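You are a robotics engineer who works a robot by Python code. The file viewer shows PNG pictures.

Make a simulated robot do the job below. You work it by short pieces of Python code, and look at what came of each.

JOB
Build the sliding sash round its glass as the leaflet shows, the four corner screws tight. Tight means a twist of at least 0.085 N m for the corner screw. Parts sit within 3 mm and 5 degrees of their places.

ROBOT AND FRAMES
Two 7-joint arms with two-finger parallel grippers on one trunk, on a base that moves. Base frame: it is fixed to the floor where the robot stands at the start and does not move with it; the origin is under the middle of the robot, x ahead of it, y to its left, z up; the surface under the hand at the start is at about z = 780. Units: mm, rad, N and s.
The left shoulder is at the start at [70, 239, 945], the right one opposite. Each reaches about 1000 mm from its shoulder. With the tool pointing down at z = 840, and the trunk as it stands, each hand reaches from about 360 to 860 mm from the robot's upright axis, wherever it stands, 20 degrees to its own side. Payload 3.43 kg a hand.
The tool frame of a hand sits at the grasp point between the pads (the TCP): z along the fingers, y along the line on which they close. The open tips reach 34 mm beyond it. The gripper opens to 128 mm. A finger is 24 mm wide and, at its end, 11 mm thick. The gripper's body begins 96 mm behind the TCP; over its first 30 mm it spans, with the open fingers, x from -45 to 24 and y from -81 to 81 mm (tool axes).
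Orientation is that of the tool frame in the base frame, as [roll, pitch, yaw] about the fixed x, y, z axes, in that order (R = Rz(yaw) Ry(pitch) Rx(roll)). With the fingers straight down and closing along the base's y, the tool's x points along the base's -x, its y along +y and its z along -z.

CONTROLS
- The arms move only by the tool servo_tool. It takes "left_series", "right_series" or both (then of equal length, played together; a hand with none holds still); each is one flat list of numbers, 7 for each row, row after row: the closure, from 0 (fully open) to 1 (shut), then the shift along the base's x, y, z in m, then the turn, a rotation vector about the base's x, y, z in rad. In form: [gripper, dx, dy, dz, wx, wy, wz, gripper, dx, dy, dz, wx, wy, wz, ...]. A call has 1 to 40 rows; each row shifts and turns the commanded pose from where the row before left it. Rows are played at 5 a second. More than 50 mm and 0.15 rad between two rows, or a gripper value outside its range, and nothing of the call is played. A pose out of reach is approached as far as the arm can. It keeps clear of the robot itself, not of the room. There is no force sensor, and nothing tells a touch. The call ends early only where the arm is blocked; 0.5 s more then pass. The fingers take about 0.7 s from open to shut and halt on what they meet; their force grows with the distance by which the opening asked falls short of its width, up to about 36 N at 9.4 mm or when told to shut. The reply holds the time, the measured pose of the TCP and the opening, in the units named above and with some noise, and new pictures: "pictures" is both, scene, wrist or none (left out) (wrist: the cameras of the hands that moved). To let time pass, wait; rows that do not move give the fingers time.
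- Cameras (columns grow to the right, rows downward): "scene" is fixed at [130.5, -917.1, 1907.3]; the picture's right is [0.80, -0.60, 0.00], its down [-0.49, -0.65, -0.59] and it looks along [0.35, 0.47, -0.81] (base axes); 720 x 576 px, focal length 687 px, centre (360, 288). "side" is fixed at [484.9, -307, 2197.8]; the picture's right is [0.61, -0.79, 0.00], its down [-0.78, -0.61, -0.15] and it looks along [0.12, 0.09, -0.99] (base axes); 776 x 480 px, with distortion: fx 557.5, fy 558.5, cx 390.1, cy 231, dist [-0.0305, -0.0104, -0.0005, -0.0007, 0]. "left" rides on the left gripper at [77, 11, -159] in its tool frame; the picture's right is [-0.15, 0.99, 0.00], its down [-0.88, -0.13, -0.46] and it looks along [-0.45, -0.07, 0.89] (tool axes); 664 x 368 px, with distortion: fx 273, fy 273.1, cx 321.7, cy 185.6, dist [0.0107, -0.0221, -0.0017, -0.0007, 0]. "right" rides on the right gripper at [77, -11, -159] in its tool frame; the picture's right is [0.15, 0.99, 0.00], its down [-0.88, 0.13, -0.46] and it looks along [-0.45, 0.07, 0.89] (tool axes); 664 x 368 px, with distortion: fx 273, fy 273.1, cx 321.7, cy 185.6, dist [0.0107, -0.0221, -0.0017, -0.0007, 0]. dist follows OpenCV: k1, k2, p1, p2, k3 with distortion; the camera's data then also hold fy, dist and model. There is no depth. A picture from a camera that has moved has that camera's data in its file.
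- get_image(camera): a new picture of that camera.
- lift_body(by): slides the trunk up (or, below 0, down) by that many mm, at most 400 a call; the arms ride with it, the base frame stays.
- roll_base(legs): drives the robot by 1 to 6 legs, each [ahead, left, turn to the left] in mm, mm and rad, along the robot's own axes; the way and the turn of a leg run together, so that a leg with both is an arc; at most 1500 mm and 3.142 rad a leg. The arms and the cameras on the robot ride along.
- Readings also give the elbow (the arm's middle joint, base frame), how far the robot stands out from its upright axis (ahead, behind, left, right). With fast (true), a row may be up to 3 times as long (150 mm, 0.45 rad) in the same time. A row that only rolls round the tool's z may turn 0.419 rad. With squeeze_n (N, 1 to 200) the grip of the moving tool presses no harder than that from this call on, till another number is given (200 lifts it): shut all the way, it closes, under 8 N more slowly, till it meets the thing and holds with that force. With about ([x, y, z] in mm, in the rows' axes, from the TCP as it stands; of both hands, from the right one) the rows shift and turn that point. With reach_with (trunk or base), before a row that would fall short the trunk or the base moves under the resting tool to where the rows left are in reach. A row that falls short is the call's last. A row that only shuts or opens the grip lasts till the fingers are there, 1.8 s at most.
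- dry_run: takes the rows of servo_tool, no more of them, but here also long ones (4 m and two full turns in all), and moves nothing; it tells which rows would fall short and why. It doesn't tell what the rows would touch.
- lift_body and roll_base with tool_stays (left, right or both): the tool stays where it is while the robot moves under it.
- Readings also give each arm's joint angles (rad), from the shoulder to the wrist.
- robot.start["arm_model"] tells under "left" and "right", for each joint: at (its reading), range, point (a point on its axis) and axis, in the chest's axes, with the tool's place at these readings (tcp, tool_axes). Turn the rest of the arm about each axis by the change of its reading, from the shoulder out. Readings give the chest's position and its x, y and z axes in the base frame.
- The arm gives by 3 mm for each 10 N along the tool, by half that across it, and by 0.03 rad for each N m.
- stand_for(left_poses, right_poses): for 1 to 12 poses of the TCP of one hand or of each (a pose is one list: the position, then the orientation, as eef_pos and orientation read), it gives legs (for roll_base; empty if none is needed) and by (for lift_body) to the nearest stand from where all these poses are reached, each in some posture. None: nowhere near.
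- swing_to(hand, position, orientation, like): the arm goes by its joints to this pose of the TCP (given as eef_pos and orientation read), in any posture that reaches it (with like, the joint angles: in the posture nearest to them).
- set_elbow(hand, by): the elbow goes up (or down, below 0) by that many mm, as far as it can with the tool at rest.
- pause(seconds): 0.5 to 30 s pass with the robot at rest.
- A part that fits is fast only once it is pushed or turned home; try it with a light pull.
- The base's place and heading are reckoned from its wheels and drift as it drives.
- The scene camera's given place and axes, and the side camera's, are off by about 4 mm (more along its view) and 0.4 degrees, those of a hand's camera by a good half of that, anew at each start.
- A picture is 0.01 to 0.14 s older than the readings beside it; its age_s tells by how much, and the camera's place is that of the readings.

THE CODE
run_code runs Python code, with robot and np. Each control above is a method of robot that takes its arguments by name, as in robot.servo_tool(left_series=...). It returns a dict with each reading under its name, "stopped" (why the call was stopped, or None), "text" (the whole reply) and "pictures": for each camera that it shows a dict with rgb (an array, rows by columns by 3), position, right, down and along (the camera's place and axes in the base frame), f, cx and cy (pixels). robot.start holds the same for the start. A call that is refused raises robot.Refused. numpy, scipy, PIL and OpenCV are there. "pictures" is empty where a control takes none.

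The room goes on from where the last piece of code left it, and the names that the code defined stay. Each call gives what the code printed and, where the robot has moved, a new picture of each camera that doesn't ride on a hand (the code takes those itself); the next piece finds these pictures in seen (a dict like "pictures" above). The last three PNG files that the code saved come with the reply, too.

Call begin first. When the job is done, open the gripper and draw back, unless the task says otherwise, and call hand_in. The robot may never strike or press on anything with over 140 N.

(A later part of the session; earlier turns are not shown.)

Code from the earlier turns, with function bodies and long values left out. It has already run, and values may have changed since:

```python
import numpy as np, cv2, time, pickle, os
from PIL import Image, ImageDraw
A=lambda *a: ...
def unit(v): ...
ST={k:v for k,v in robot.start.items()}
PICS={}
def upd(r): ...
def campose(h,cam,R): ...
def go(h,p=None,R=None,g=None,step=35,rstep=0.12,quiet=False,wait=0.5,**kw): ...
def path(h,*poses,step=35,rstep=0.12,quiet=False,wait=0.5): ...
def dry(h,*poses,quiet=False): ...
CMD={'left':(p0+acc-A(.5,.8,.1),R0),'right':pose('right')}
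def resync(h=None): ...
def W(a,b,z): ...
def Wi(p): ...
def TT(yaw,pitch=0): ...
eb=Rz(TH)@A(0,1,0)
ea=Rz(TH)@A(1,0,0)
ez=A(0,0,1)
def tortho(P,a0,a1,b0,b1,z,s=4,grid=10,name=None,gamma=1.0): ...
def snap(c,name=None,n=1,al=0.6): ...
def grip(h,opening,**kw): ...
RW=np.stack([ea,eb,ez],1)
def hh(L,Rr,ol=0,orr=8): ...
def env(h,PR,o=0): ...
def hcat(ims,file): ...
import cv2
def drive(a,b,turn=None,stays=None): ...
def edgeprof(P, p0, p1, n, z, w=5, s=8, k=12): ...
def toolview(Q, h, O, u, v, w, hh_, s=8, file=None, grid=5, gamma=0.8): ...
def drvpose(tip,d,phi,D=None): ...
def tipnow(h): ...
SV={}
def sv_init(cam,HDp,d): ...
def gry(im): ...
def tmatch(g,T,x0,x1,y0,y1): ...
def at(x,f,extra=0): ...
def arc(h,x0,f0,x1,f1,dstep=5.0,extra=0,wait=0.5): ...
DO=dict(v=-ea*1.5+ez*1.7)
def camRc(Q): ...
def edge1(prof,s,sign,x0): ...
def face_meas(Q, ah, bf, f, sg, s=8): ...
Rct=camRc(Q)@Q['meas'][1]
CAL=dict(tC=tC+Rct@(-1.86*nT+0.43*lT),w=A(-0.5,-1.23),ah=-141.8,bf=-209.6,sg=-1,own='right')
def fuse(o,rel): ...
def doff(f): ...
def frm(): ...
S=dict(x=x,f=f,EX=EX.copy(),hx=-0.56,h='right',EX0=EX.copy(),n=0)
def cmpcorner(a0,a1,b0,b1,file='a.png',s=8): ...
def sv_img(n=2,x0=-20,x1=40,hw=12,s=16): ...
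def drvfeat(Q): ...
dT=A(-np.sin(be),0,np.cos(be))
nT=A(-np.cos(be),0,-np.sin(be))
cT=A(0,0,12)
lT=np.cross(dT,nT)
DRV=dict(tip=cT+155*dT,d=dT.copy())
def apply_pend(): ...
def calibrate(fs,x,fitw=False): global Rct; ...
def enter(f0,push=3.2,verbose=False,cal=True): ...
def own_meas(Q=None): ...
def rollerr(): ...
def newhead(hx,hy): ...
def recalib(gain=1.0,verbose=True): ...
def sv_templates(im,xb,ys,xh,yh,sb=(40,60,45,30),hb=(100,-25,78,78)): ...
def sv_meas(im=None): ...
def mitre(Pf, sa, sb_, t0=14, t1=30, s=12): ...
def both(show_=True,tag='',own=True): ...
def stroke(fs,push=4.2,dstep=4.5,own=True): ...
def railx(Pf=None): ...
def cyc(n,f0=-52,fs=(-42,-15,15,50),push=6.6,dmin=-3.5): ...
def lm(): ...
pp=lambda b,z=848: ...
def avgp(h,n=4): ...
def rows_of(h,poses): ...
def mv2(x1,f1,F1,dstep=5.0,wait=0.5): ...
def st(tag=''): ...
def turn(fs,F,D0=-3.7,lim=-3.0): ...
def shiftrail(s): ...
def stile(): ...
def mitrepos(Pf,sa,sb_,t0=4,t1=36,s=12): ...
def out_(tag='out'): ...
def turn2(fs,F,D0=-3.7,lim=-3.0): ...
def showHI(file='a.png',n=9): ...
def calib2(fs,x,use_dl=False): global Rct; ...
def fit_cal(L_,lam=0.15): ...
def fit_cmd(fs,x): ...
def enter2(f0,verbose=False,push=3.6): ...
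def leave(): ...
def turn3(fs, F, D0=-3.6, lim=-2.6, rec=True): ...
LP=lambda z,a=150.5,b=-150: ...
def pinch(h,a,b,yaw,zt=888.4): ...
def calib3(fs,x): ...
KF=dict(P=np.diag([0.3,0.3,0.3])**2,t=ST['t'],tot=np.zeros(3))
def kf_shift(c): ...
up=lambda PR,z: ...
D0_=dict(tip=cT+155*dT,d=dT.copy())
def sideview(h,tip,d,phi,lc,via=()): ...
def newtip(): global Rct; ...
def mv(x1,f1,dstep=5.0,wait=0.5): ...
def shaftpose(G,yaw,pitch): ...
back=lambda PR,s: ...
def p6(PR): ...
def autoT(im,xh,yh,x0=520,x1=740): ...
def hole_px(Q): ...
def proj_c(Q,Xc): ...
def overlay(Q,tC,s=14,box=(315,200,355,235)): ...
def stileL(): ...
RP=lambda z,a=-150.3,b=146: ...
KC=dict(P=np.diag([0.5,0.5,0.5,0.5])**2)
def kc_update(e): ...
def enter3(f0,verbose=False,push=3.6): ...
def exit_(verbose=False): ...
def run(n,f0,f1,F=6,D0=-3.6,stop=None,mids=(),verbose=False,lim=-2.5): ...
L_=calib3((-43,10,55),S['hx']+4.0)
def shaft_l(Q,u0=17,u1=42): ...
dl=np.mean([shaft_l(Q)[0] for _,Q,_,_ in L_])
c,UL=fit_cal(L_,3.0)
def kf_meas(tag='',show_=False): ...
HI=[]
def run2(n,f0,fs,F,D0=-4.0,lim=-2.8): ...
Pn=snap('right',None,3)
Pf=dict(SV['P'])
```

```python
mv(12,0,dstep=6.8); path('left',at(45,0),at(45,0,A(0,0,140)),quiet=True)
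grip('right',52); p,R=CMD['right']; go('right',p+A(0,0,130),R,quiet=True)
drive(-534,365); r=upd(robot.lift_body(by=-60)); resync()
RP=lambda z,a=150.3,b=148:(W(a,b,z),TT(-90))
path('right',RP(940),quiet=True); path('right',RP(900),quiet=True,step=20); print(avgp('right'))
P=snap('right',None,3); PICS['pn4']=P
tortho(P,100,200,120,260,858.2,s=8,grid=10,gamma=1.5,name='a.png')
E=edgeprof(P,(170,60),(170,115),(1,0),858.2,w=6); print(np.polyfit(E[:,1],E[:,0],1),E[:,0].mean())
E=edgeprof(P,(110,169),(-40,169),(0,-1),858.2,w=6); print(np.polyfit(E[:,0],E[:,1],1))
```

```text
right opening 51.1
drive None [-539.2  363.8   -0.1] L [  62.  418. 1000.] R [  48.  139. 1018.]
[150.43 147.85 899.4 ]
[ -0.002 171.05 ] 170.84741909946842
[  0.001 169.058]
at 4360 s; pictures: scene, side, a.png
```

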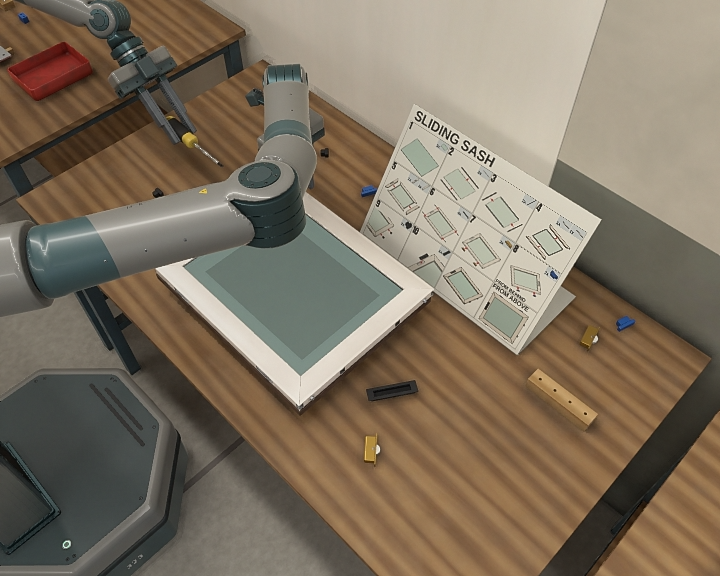

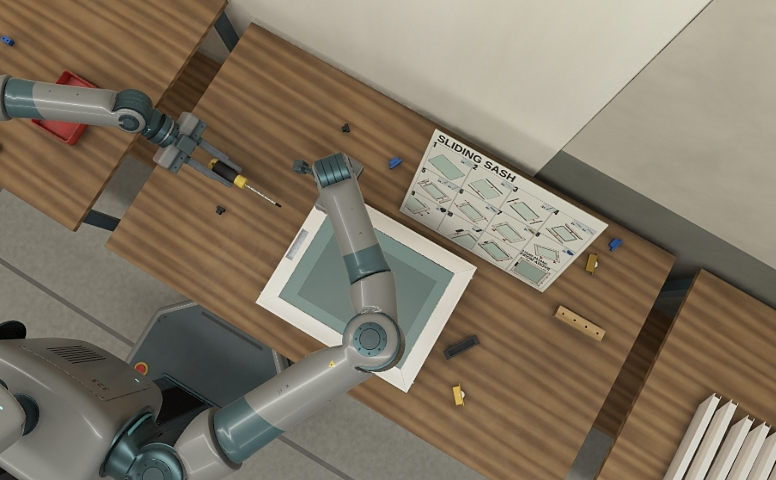

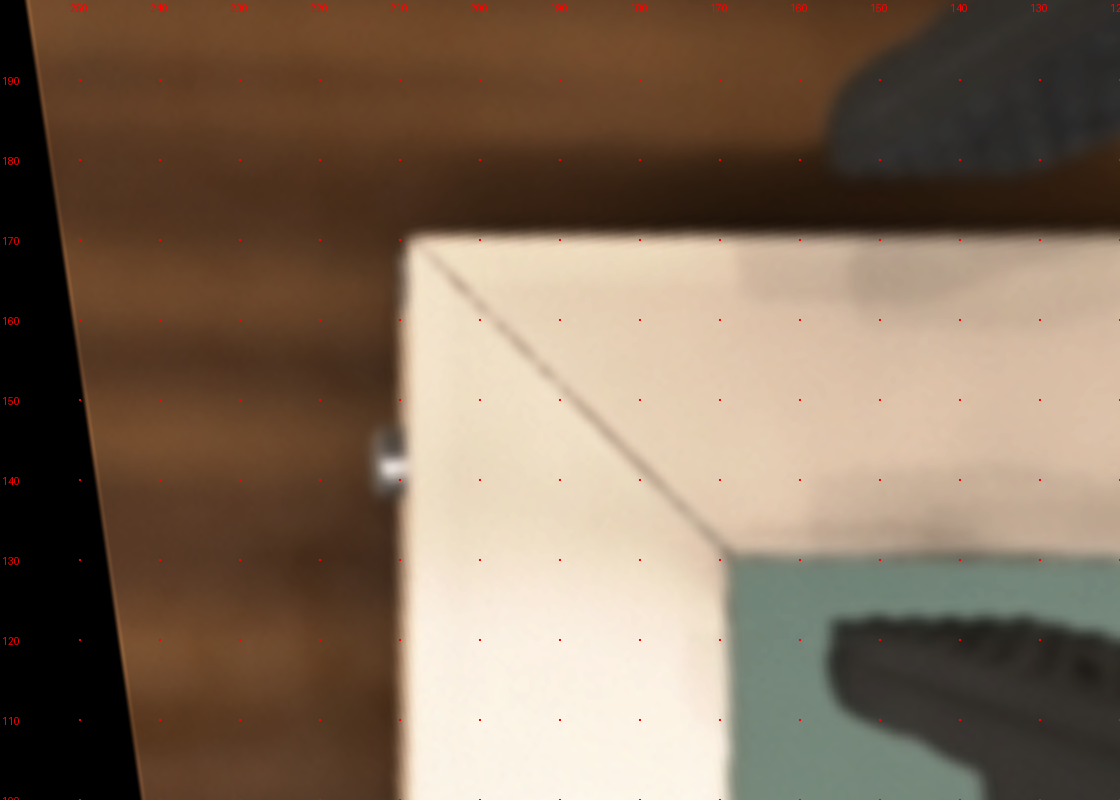

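```python
pinch('right',151.3,148,-90)
def setup(obs,own,ah,sb,hb=215,bf=209.3):
    sv_init(obs,W(ah,sb*hb,849),-sb*eb.copy()); SV['corner']=(int(np.sign(ah)),sb); SV['rail']=None
    CAL.update(ah=ah,bf=sb*bf,sg=int(np.sign(ah)),w=A(0,-0.63),own=own,ax=0); DO['v']=np.zeros(3); S.update(EX=np.zeros(3),EX0=np.zeros(3),n=0,ox=0,h=own)
    path(own,at(45,0,A(0,0,40)),at(40,0),quiet=True); path(own,at(12,0),quiet=True,step=10); S['x']=12; S['f']=0; mv(5,0)
    im=sv_img(3); t_,h_=sv_meas(im); print(t_,h_,own_meas().round(1),shaft_l(S['Q'])); S['hx']=h_[0]; return im
def recal3(fs):
    L_=calib3(fs,S['hx']+4.0); sl=[shaft_l(Q) for _,Q,_,_ in L_]; print(np.round(sl,1)); kf_shift(A(0,np.mean([s[0] for s in sl]),0))
    c,UL=fit_cal(L_,3.0); v=(RW.T@SV['v'])[[0,2]]
    rows=[[u[0]@v,v[0]] for u in UL]; y=[rel[1]-own_meas(Q)@v for _,Q,rel,_ in L_]; c=np.linalg.lstsq(np.array(rows),np.array(y),rcond=None)[0]; print('dn,wa',c); kf_shift(A(c[0],0,c[1]))
    fit_cmd(fs[::-1],S['hx']+3.0); S['ox']=0; KF.update(P=np.diag([0.4,0.3,0.3])**2,tot=np.zeros(3)); KC['P']=np.diag([0.5]*4)**2
im=setup('right','left',141.8,1); Image.fromarray(im).save('c.png')
recal3((-43,5,55))
```

```text
890.0 150.971 [151.29 149.91 888.67]
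right opening 41.5
right opening 39.4
right opening 39.2
[151.76 148.81 889.5 ]
[ 1.65 -0.69  0.99] [-0.81  1.31  0.76] [-0.6 -2.2] (0.4961618352786344, 38.10630798339844)
-43 [ 1.  -1.4] [-0.4  0.   0.3] [142.4 840.9 858.1] 56 [15. 32. 63. 26.]
5 [ 0.2 -0.3] [ 0.2 -0.8  0.3] [142.4 840.8 857.7] 62 [65. 23. 65. 24.]
55 [0.  0.7] [ 0.3 -0.9  0.2] [142.  840.3 857.5] 66 [71. 26. 15. 23.]
[[ 1.3 28.1]
 [ 0.4 40.3]
 [-0.5 32. ]]
cam dn,dl,wa [ 0.038  0.064 -0.339] [ 0.32  0.2   0.24  0.19 -0.51]
dn,wa [-0.022 -0.646]
cal 55 own [-0.6  0.2] v -0.5 depth -0.35 push -3.3 head -0.81 mitre 0.96  q 0.97 0.75 [160.99 322.4 ]
cal 5 own [-1.2  0.2] v -1.2 depth -0.60 push -3.7 head -0.88 mitre 0.98  q 1.00 0.75 [160.64 318.84]
cal -43 own [ 1.8 -1.8] v 1.4 depth -0.91 push -4.0 head -0.88 mitre 0.98  q 0.98 0.75 [160.82 320.18]
cmd a,z,n,l [-0.808 -1.517  1.278 -1.071] [0.948 0.351] ax -3.6666666666666665
at 4391 s; pictures: scene, side, c.png
```

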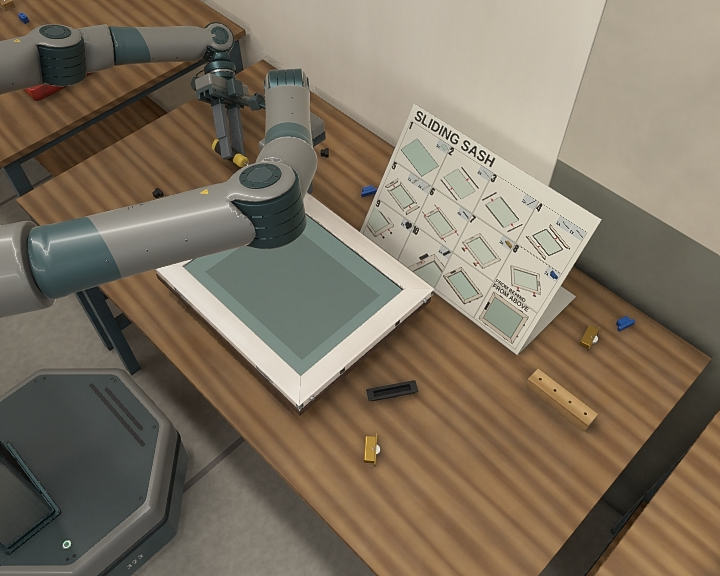

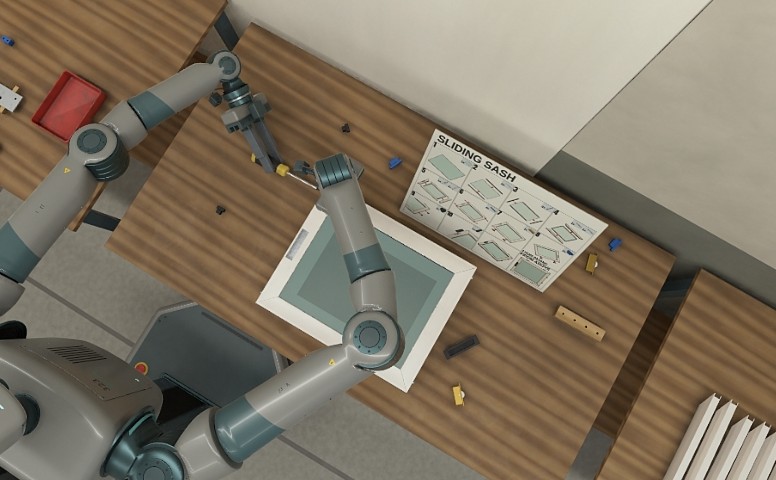

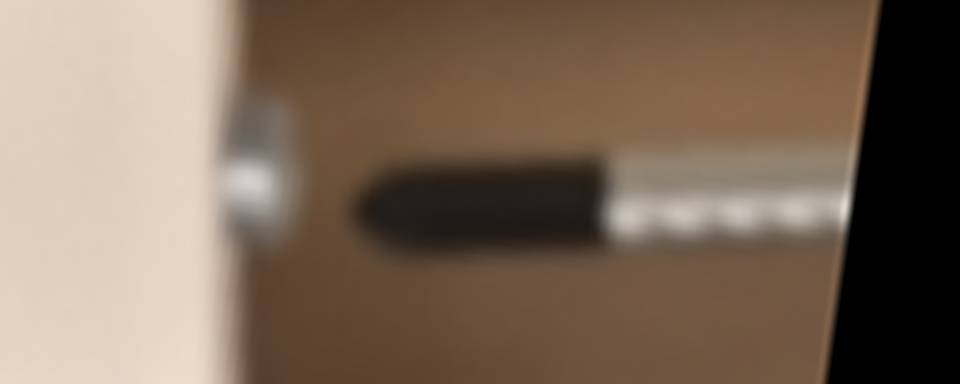

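```python
mv(4,0); im=sv_img(3); autoT(im,298,172,x0=560); Image.fromarray(im).save('c.png')
recal3((-43,5,55))
tortho(SV['Pf'],120,180,160,230,858.2,s=12,grid=10,gamma=1.5,name='a.png'); print(mitrepos(SV['Pf'],1,1))
```

```text
651 209
(array([ 4.59, -1.06,  1.  ]), array([-1.38,  1.25,  1.  ]))
-43 [-2.   0.2] [ 4.2 -2.8 -0. ] [143.1 840.6 857.7] 57 [11. 27. 61. 25.]
5 [-1.9 -0.8] [ 3.  -1.9  0. ] [143.5 841.  858.1] 60 [62. 28. 63. 26.]
55 [-1.3 -0.4] [ 4.5 -0.6 -0. ] [143.1 841.  858.1] 62 [69. 28. 19. 23.]
[[ 0.6 26.3]
 [-0.3 33.8]
 [-1.2 32.5]]
cam dn,dl,wa [-0.978  0.035 -0.171] [ 0.12  0.18  0.08  0.11 -0.26]
dn,wa [-1.009 -0.329]
cal 55 own [-1.3 -0.1] v -1.2 depth 3.15 push 0.1 head -1.38 mitre 0.95  q 0.98 1.00 [160.24 321.91]
cal 5 own [-1.9  0.1] v -1.9 depth 2.59 push -0.4 head -1.38 mitre 0.96  q 1.00 1.00 [159.8  318.59]
cal -43 own [-2.6  1. ] v -3.0 depth 1.72 push -1.3 head -1.38 mitre 0.96  q 0.98 1.00 [160.11 320.16]
cmd a,z,n,l [-1.505  1.194 -1.03   0.763] [0.175 0.053] ax -0.5133333333333334
[(1.05, 0.83), (1.06, 0.97), (1.08, 0.99)]
at 4410 s; pictures: scene, side, c.png, a.png
```

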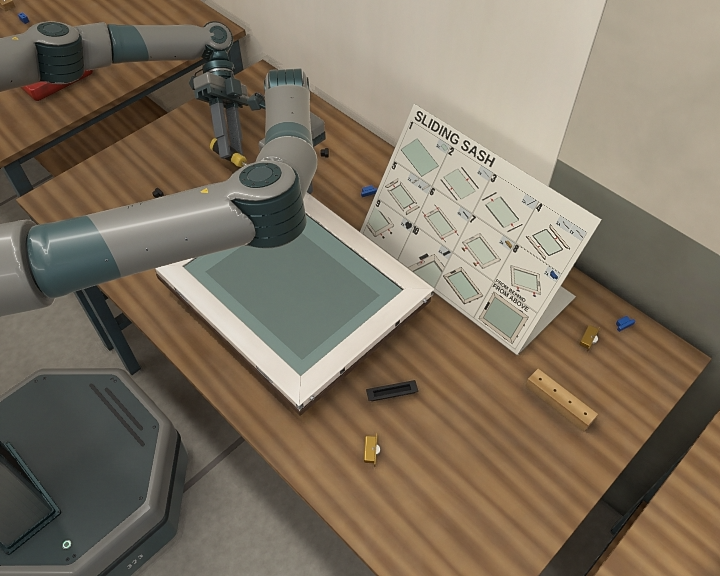

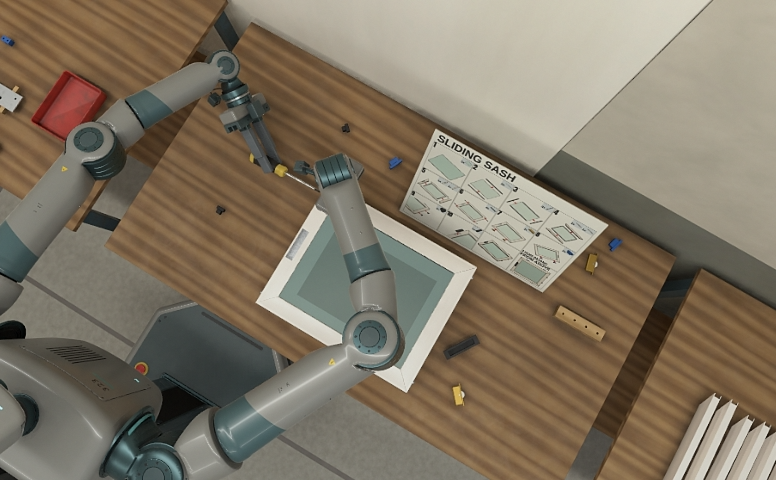

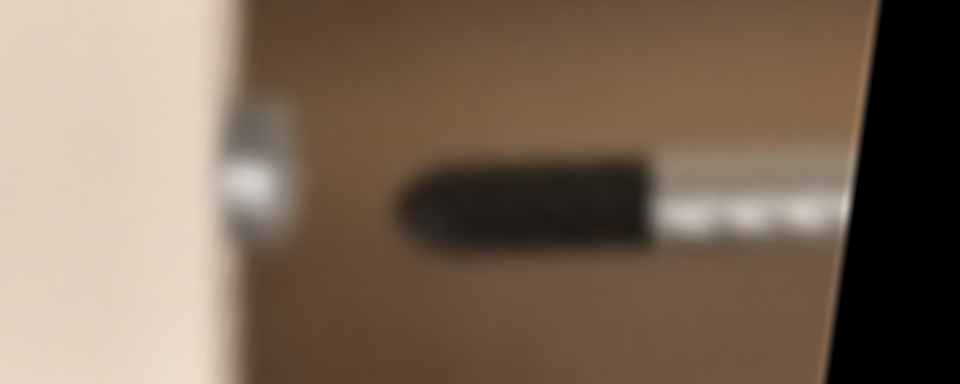

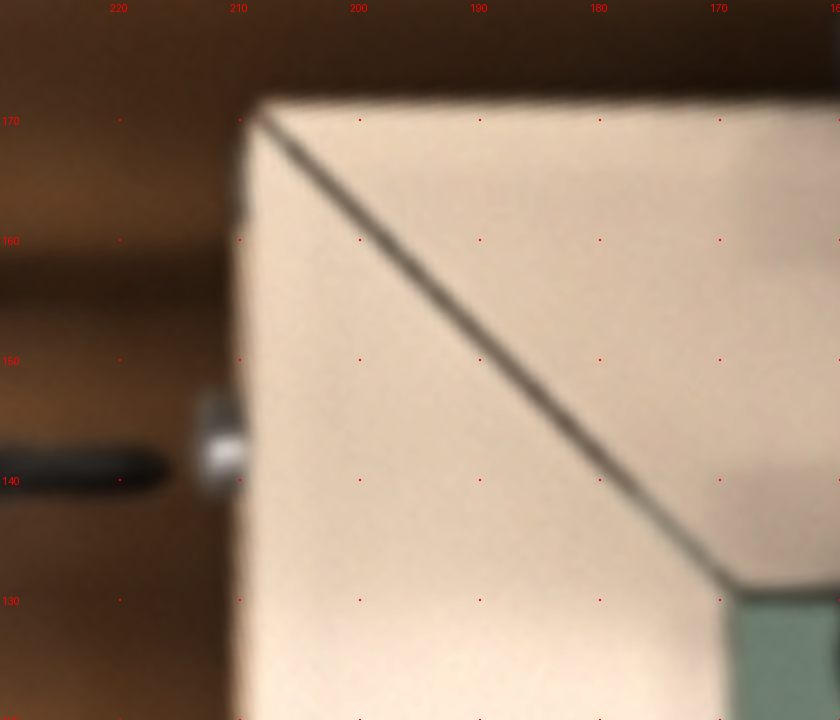

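```python
HI=[]; run2(3,-43,(-35,-10,20,55),10,D0=-3.7,lim=-2.5); showHI('b.png',8)
Pn=snap('right',None,3); Pf=dict(SV['P']); Pf['rgb']=Pn['rgb']; tortho(Pf,120,180,160,230,858.2,s=12,grid=10,gamma=1.5,name='a.png'); print(mitrepos(Pf,1,1))
```

```text
1 ent (0, 0, -3.7) -35:-3.5/-1.44 -10:-3.7/-1.50 20:-3.7/-1.62 55:-3.6/-1.75 push 3.6 head -1.38 -> -1.75 mitre (1.31, 0.63) e [2.2 1.3] kf [-1.2 -0.9  0.3] ax -4.3 [160.71 322.31] t 4424
2 ent (0, 1, -3.7) -35:-3.6/-1.75 -10:-3.7/-1.88 20:-3.6/-2.06 55:-3.7/-2.19 push 3.4 head -1.69 -> -2.19 mitre (1.87, 0.05) e [ 1.2 -0.8] kf [-2.4 -1.   0.1] ax -4.2 [160.03 322.29] t 4443
3 ent (0, 3, -3.4) -35:-3.5/-2.19 -10:-3.7/-2.19 20:-3.9/-2.31 55:-3.8/-2.44 push 3.4 head -2.12 -> -2.44 mitre (1.55, 0.23) e [2.1 0.7] kf [-3.4 -1.4  0.2] ax -4.1 [160.43 321.81] t 4464
[(1.43, 0.31), (1.55, 0.23), (1.61, 0.18)]
at 4464 s; pictures: scene, side, b.png, a.png
```

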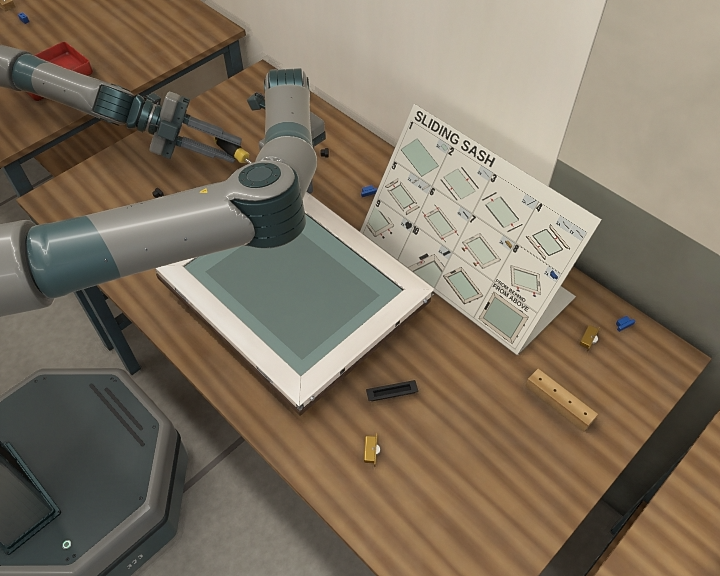

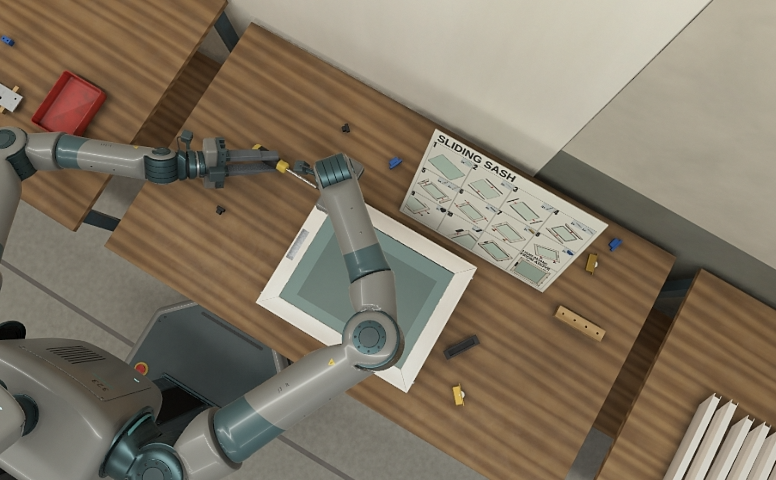

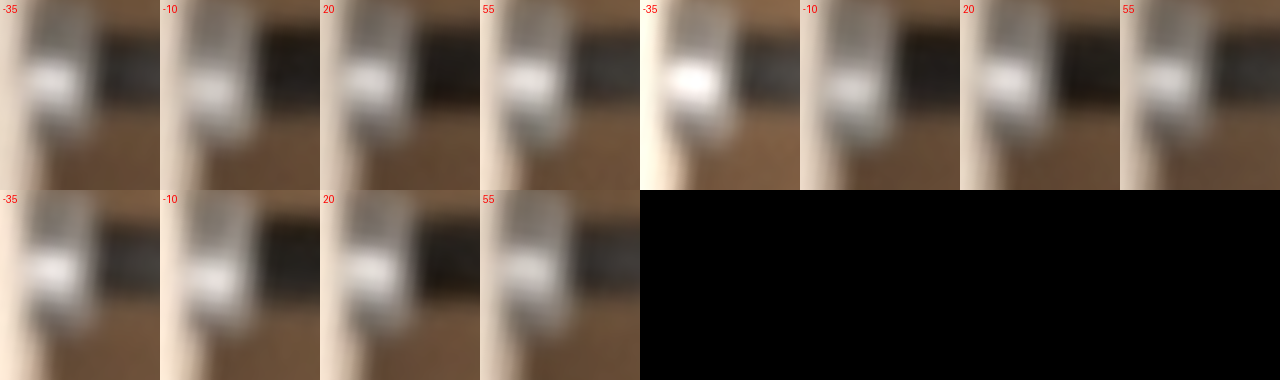

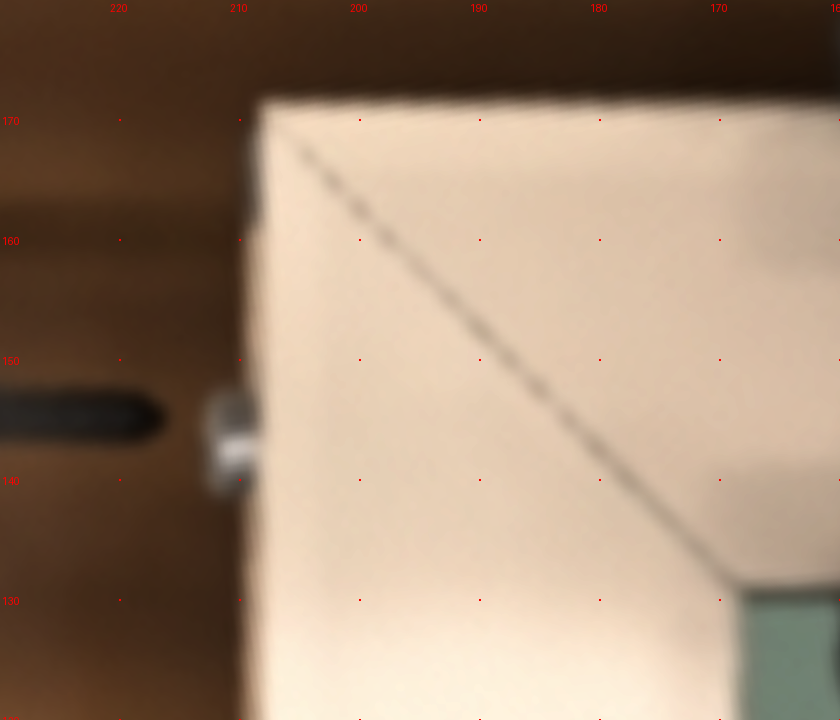

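```python
run2(1,-43,(-35,-10,20,55),10,D0=-3.7,lim=-2.5)
mv(12,0,dstep=6.8); path('left',at(45,0),at(45,0,A(0,0,70)),quiet=True)
grip('right',52); p,R=CMD['right']; go('right',p+A(0,0,50),R,quiet=True); grip('right',0)
c4=campose('right',W(100,-10,1200),TT(0,-12)); c5=campose('right',W(-130,-10,1200),TT(0,-12))
path('right',c4,quiet=True); P=snap('right',None,3); PICS['ov11']=P; I1=tortho(P,20,200,-240,240,858.2,s=3,grid=20,gamma=1.8)
path('right',c5,quiet=True); P=snap('right',None,3); PICS['ov12']=P; I2=tortho(P,-200,20,-240,240,858.2,s=3,grid=20,gamma=1.8)
Image.fromarray(np.vstack([np.array(I1),np.array(I2)])).save('a.png')
```

```text
4 ent (0, 3, -3.7) -35:-3.7/-2.44 -10:-3.5/-2.56 20:-3.7/-2.69 55:-3.8/-2.75 push 3.4 head -2.38 -> -2.72 mitre (1.74, 0.07) e [-1.2 -0.6] kf [-4.3 -0.8 -0. ] ax -3.6 [160.65 322.01] t 4486
right opening 52.4
right opening 0.0
at 4501 s; pictures: scene, side, a.png
```

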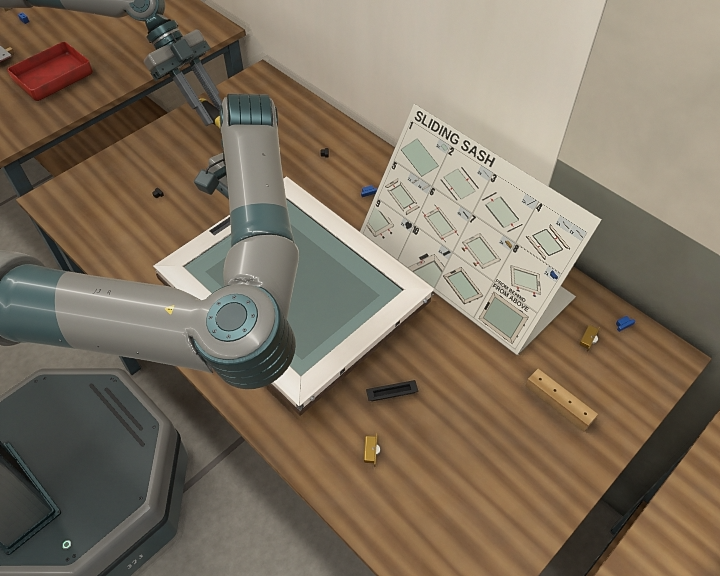

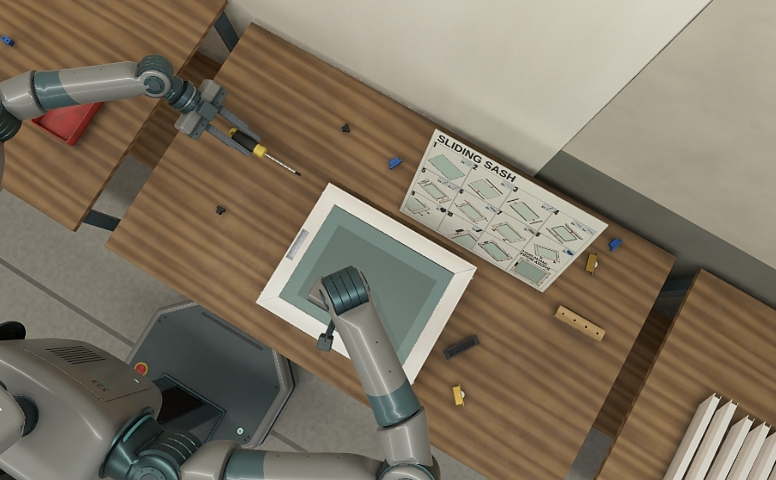

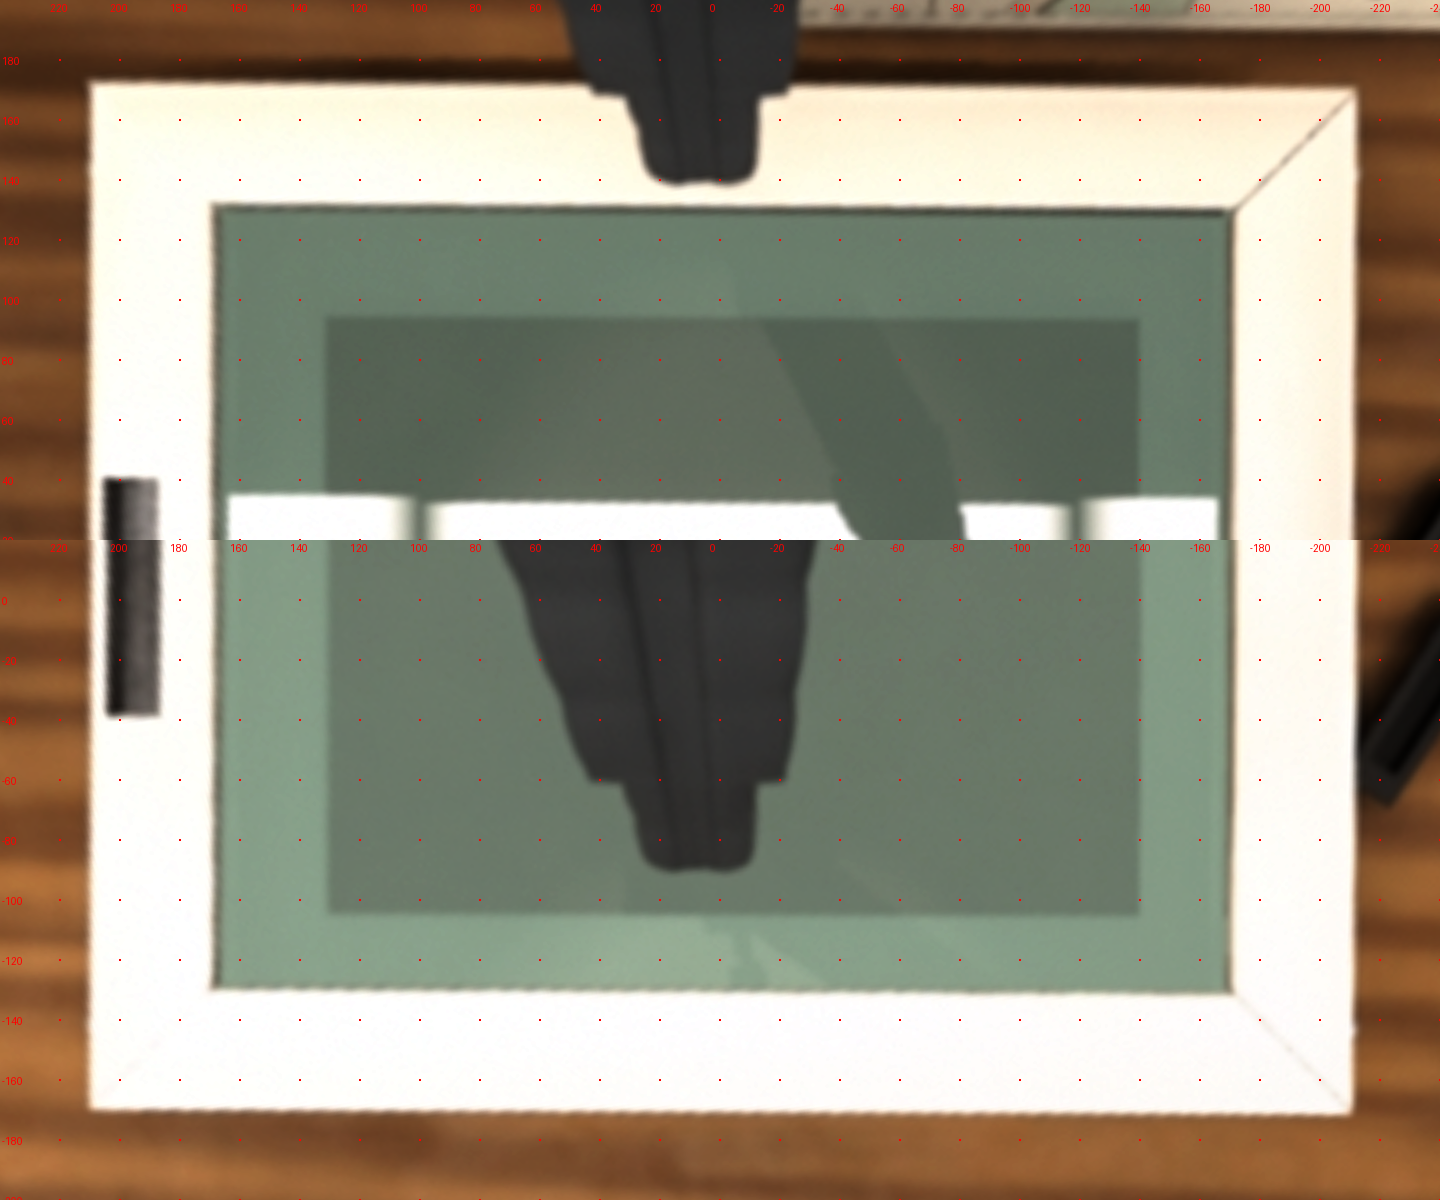

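```python
print((DRV['tip']-cT)@nT,(DRV['tip']-cT)@dT,DRV['tip']@lT)
lc=campose('right',W(-130,375,1085),TT(0,30)); tipv=W(25,285,900); rp_=drvpose(tipv,-eb,-45)
print(hh(rp_,lc,32,0),hh(CMD['left'],lc,32,0),env('left',rp_,32))
mid=(W(-20,150,1030),TT(0,20))
if dry('left',drvpose(tipv,-eb,0),rp_) and dry('right',mid,lc):
    path('left',drvpose(tipv,-eb,0),rp_,quiet=True); path('right',mid,lc,quiet=True); Q=snap('right',None,3)
    toolview(Q,'left',cT+dT*50,dT,nT,130,40,s=5,file='a.png',grid=10)
```

```text
-12.423393608493843 151.99775289716152 3.6833681119834827
37.4 61.0 {'table': 86, 'sash': 205, 'block': 861, 'leaf': 999}
4 rows: every row is in reach
5 rows: every row is in reach
at 4509 s; pictures: scene, side, a.png
```

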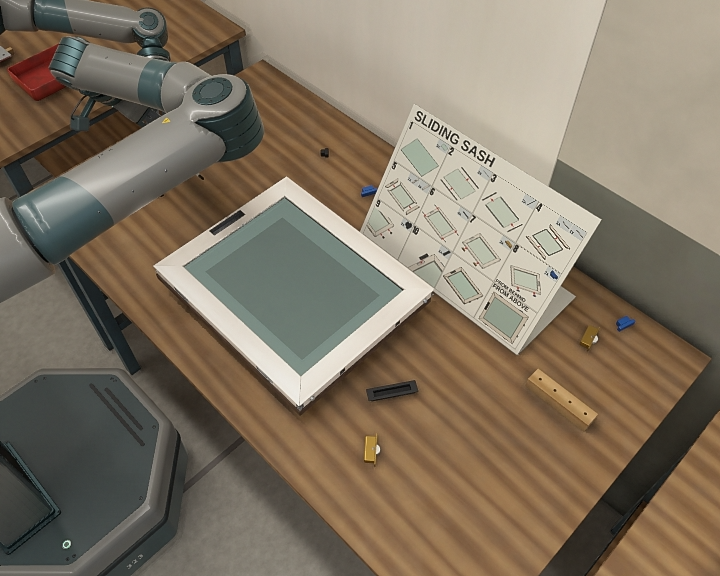

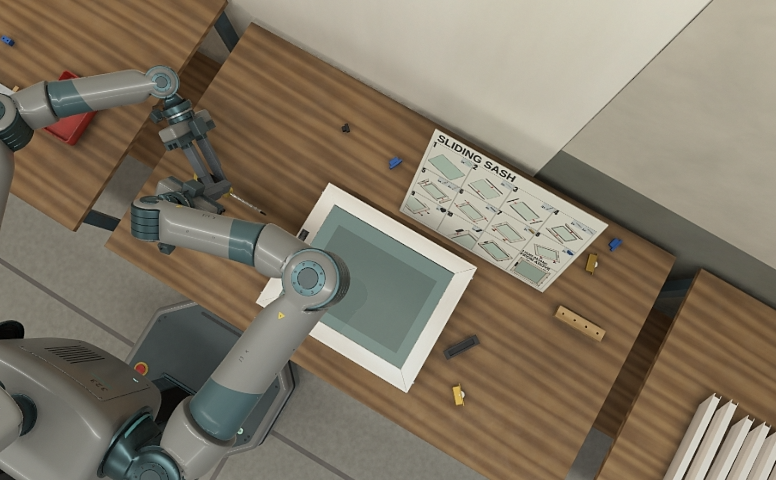

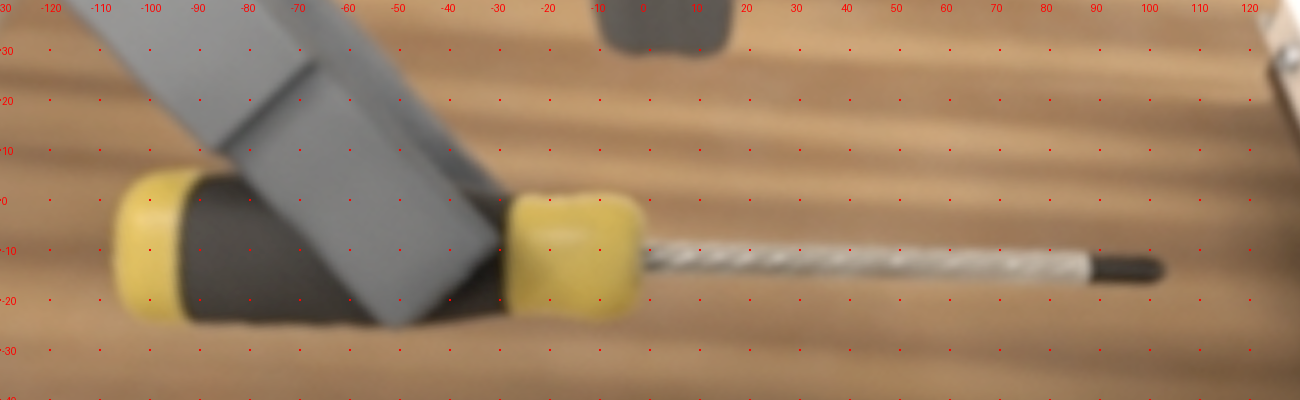

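```python
DRV.update(tip=cT+152.5*dT-13.5*nT+3.7*lT,d=unit(dT-0.027*nT+0.024*lT))
G=W(25,380,880); LHp=drvpose(G-eb*83,-eb,0); R1=shaftpose(G,-90,0); R2=shaftpose(G,90,0)
print(hh(LHp,R1,46,30),hh(LHp,up(R1,50),32,30))
mids=[(W(-10,280,1010),TT(-20,15)),(W(25,330,980),TT(-90)),up(R1,60),up(R1,35)]
print([hh(LHp,m,32,30) for m in mids])
path('left',drvpose(tipv,-eb,0),LHp,quiet=True)
if dry('right',*mids,R1,shaftpose(G,0,0),R2):
    grip('right',30); path('right',*mids,quiet=True)
    P=snap('right',None,2); tortho(P,-25,75,270,500,880,s=5,grid=10,name='a.png'); print(Wi(P['position']))
```

```text
26.7 42.1
[np.float64(151.1), np.float64(104.9), np.float64(48.9), np.float64(35.0)]
17 rows: every row is in reach
right opening 29.8
[  17.09   455.384 1090.283]
at 4519 s; pictures: scene, side, a.png
```

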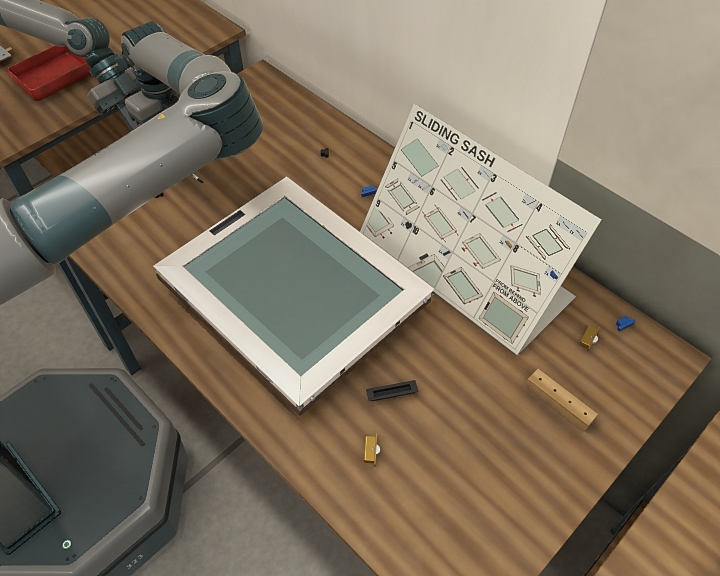

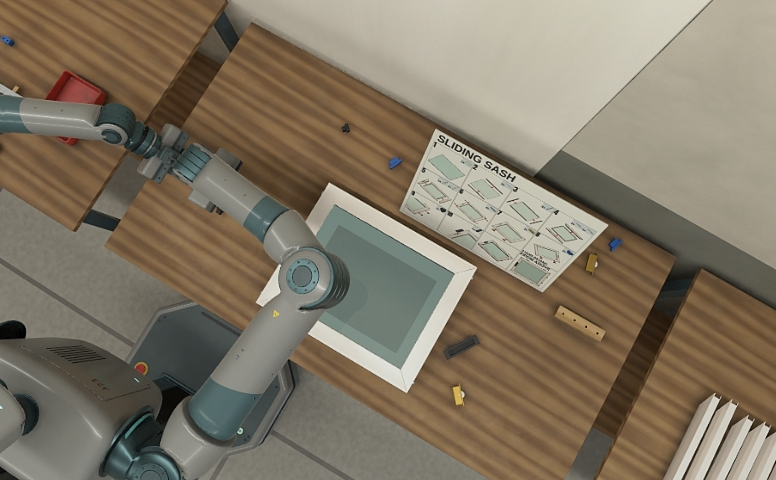

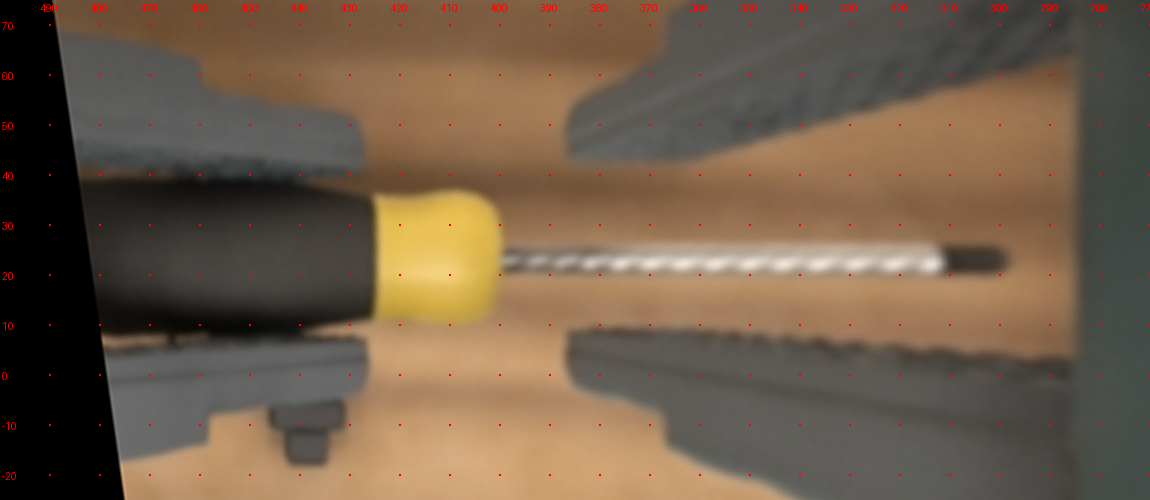

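```python
G=W(22.9,380,880); R1=shaftpose(G,-90,0); R2=shaftpose(G,90,0); L2=shaftpose(G+eb*47+ez*1,-90,42)
path('right',R1,quiet=True,step=10); grip('right',12); grip('right',0)
assert 3<ST['right_opening']<7.5
grip('left',48); p,R=CMD['left']; path('left',(p+A(0,0,45)+eb*25,R),(p+A(0,0,75)+eb*100,R),quiet=True); grip('left',30)
print(hh(CMD['left'],R2,30,8),hh(CMD['left'],shaftpose(G,0,0),30,8),hh(back(L2,45),R2,30,8),hh(L2,R2,30,8))
path('right',shaftpose(G,0,0),R2,quiet=True)
path('left',back(L2,90),back(L2,45),quiet=True)
P=snap('left',None,2); tortho(P,-25,75,270,500,880,s=5,grid=10,name='a.png'); print(Wi(P['position'])); Q=snap('right',None,2); tortho(Q,-25,75,270,500,880,s=5,grid=10,name='b.png')
```

```text
right opening 11.8
right opening 5.1
left opening 47.9
left opening 30.4
104.9 71.3 39.5 11.4
[ 34.183 631.309 989.101]
at 4537 s; pictures: scene, side, a.png, b.png
```

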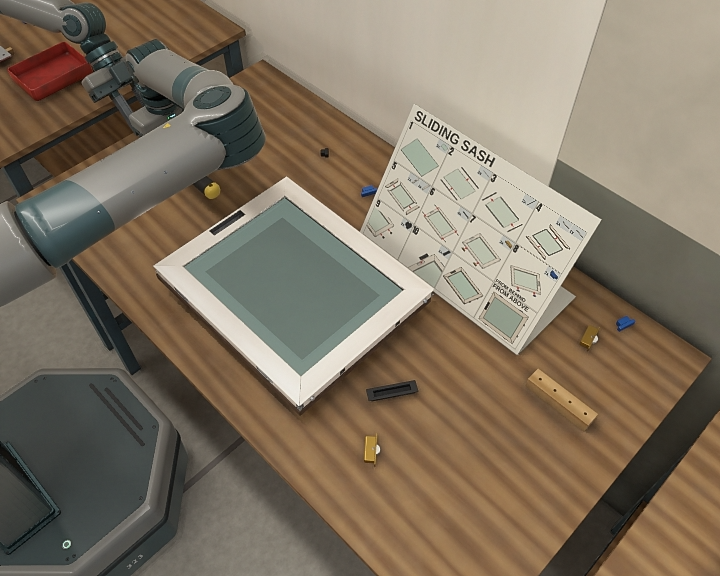

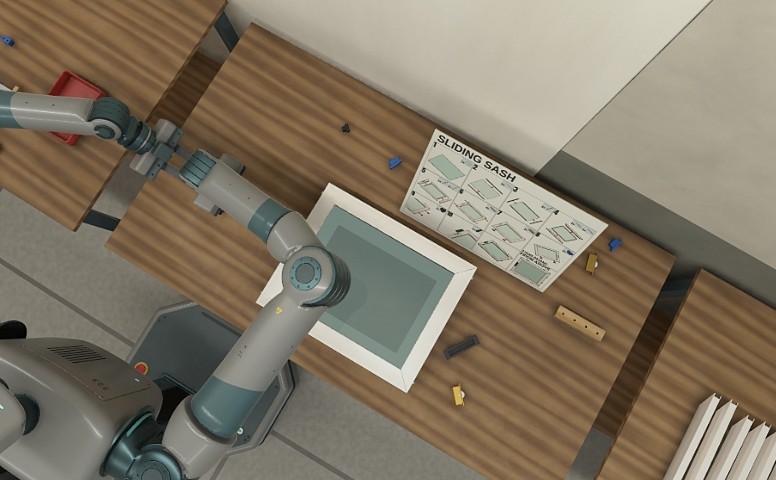

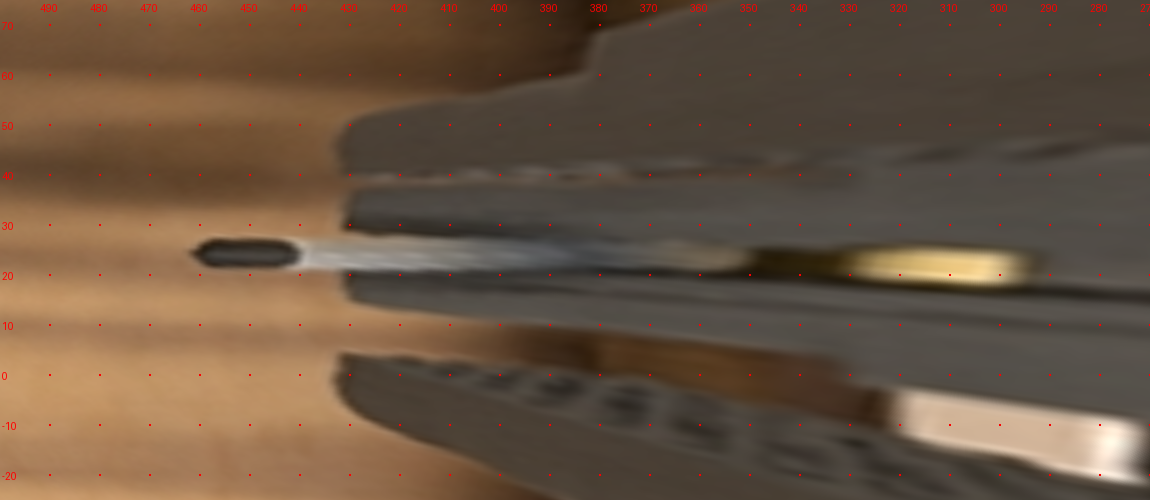

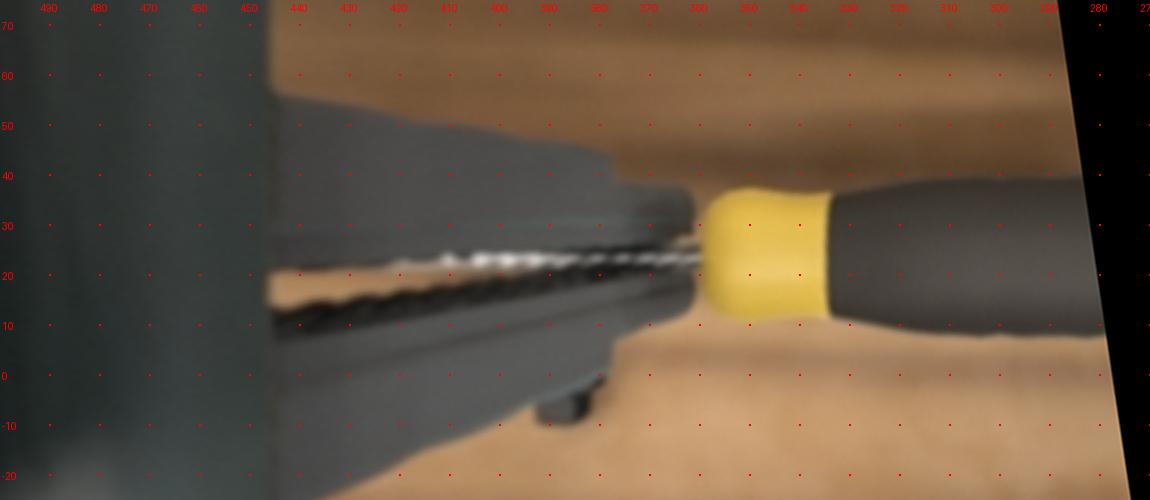

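```python
L2=shaftpose(G+eb*47+ea*1.0+ez*1,-90,42)
path('left',L2,quiet=True,step=10); grip('left',12); grip('left',0)
assert 3<ST['left_opening']<7.5
dl_=unit(eb+0.02*ez); TIPl=G+dl_*82+ea*1.0+ez*0.3; R3=drvpose(TIPl,dl_,0,D0_); R3=(R3[0]-ez*1.0,R3[1]); print(env('right',R3,48))
grip('right',48); path('right',up(R2,42),back(R3,50),quiet=True); path('right',back(R3,30),quiet=True)
P=snap('right',None,2); tortho(P,-25,75,230,470,878,s=5,grid=10,name='a.png')
```

```text
left opening 12.3
left opening 4.7
{'table': 73, 'sash': 56, 'block': 553, 'leaf': 999}
right opening 47.4
at 4548 s; pictures: scene, side, a.png
```

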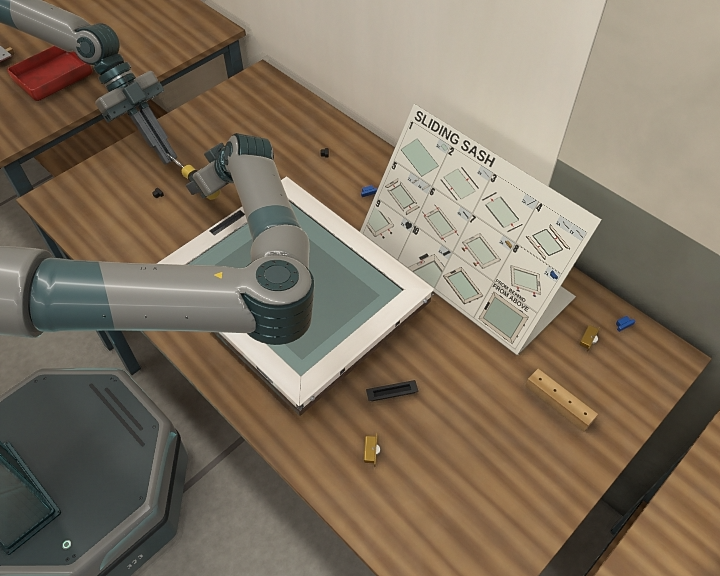

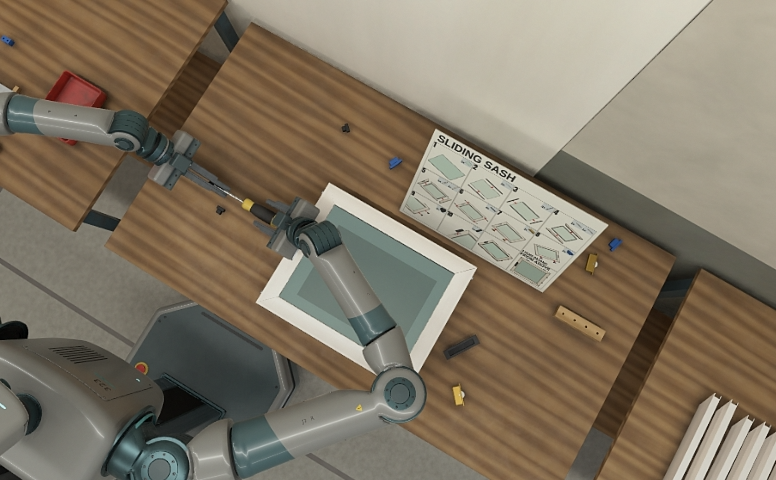

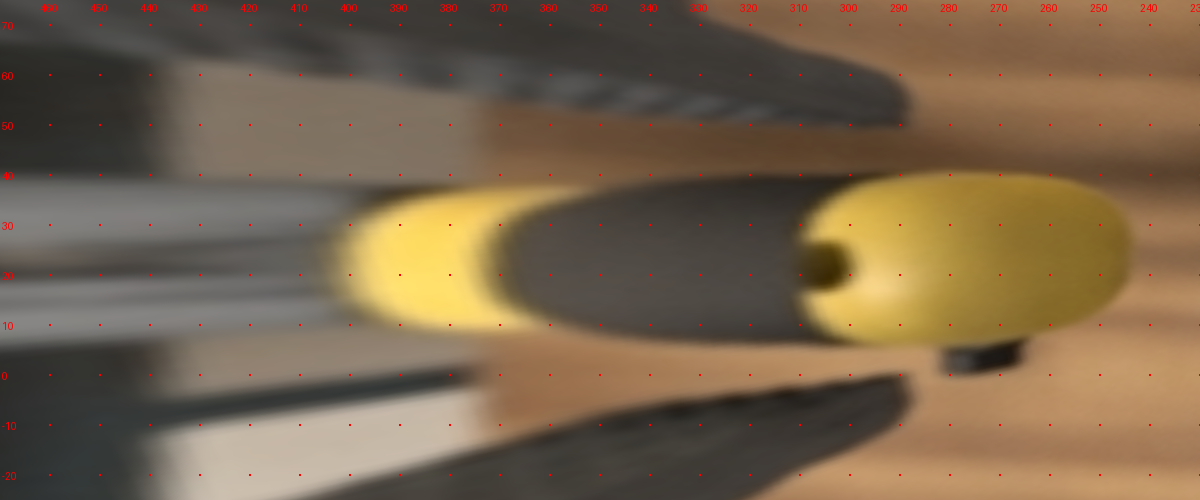

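```python
R3=(R3[0]-ea*1.2,R3[1]); path('right',R3,quiet=True,step=10); grip('right',36); grip('right',0)
assert 29<ST['right_opening']<34
grip('left',30); path('left',back(L2,50),up(back(L2,90),50),quiet=True); grip('left',0)
DRV.update(tip=D0_['tip'].copy(),d=D0_['d'].copy()); S['h']='right'
path('right',drvpose(W(25,455,960),eb,0),quiet=True)
m1=(W(-20,650,1040),TT(0,10)); print(hh(m1,CMD['right'],0,32))
path('left',m1,quiet=True)
drive(-534,-425)
print(Wi(tipnow('right')))
```

```text
right opening 35.6
right opening 31.3
left opening 30.2
left opening 0.0
307.6
drive None [-546.8 -426.7   -1.5] L [ -19. -149. 1044.] R [  17. -514.  969.]
[  20.655 -350.626  960.733]
at 4568 s; pictures: scene, side
```

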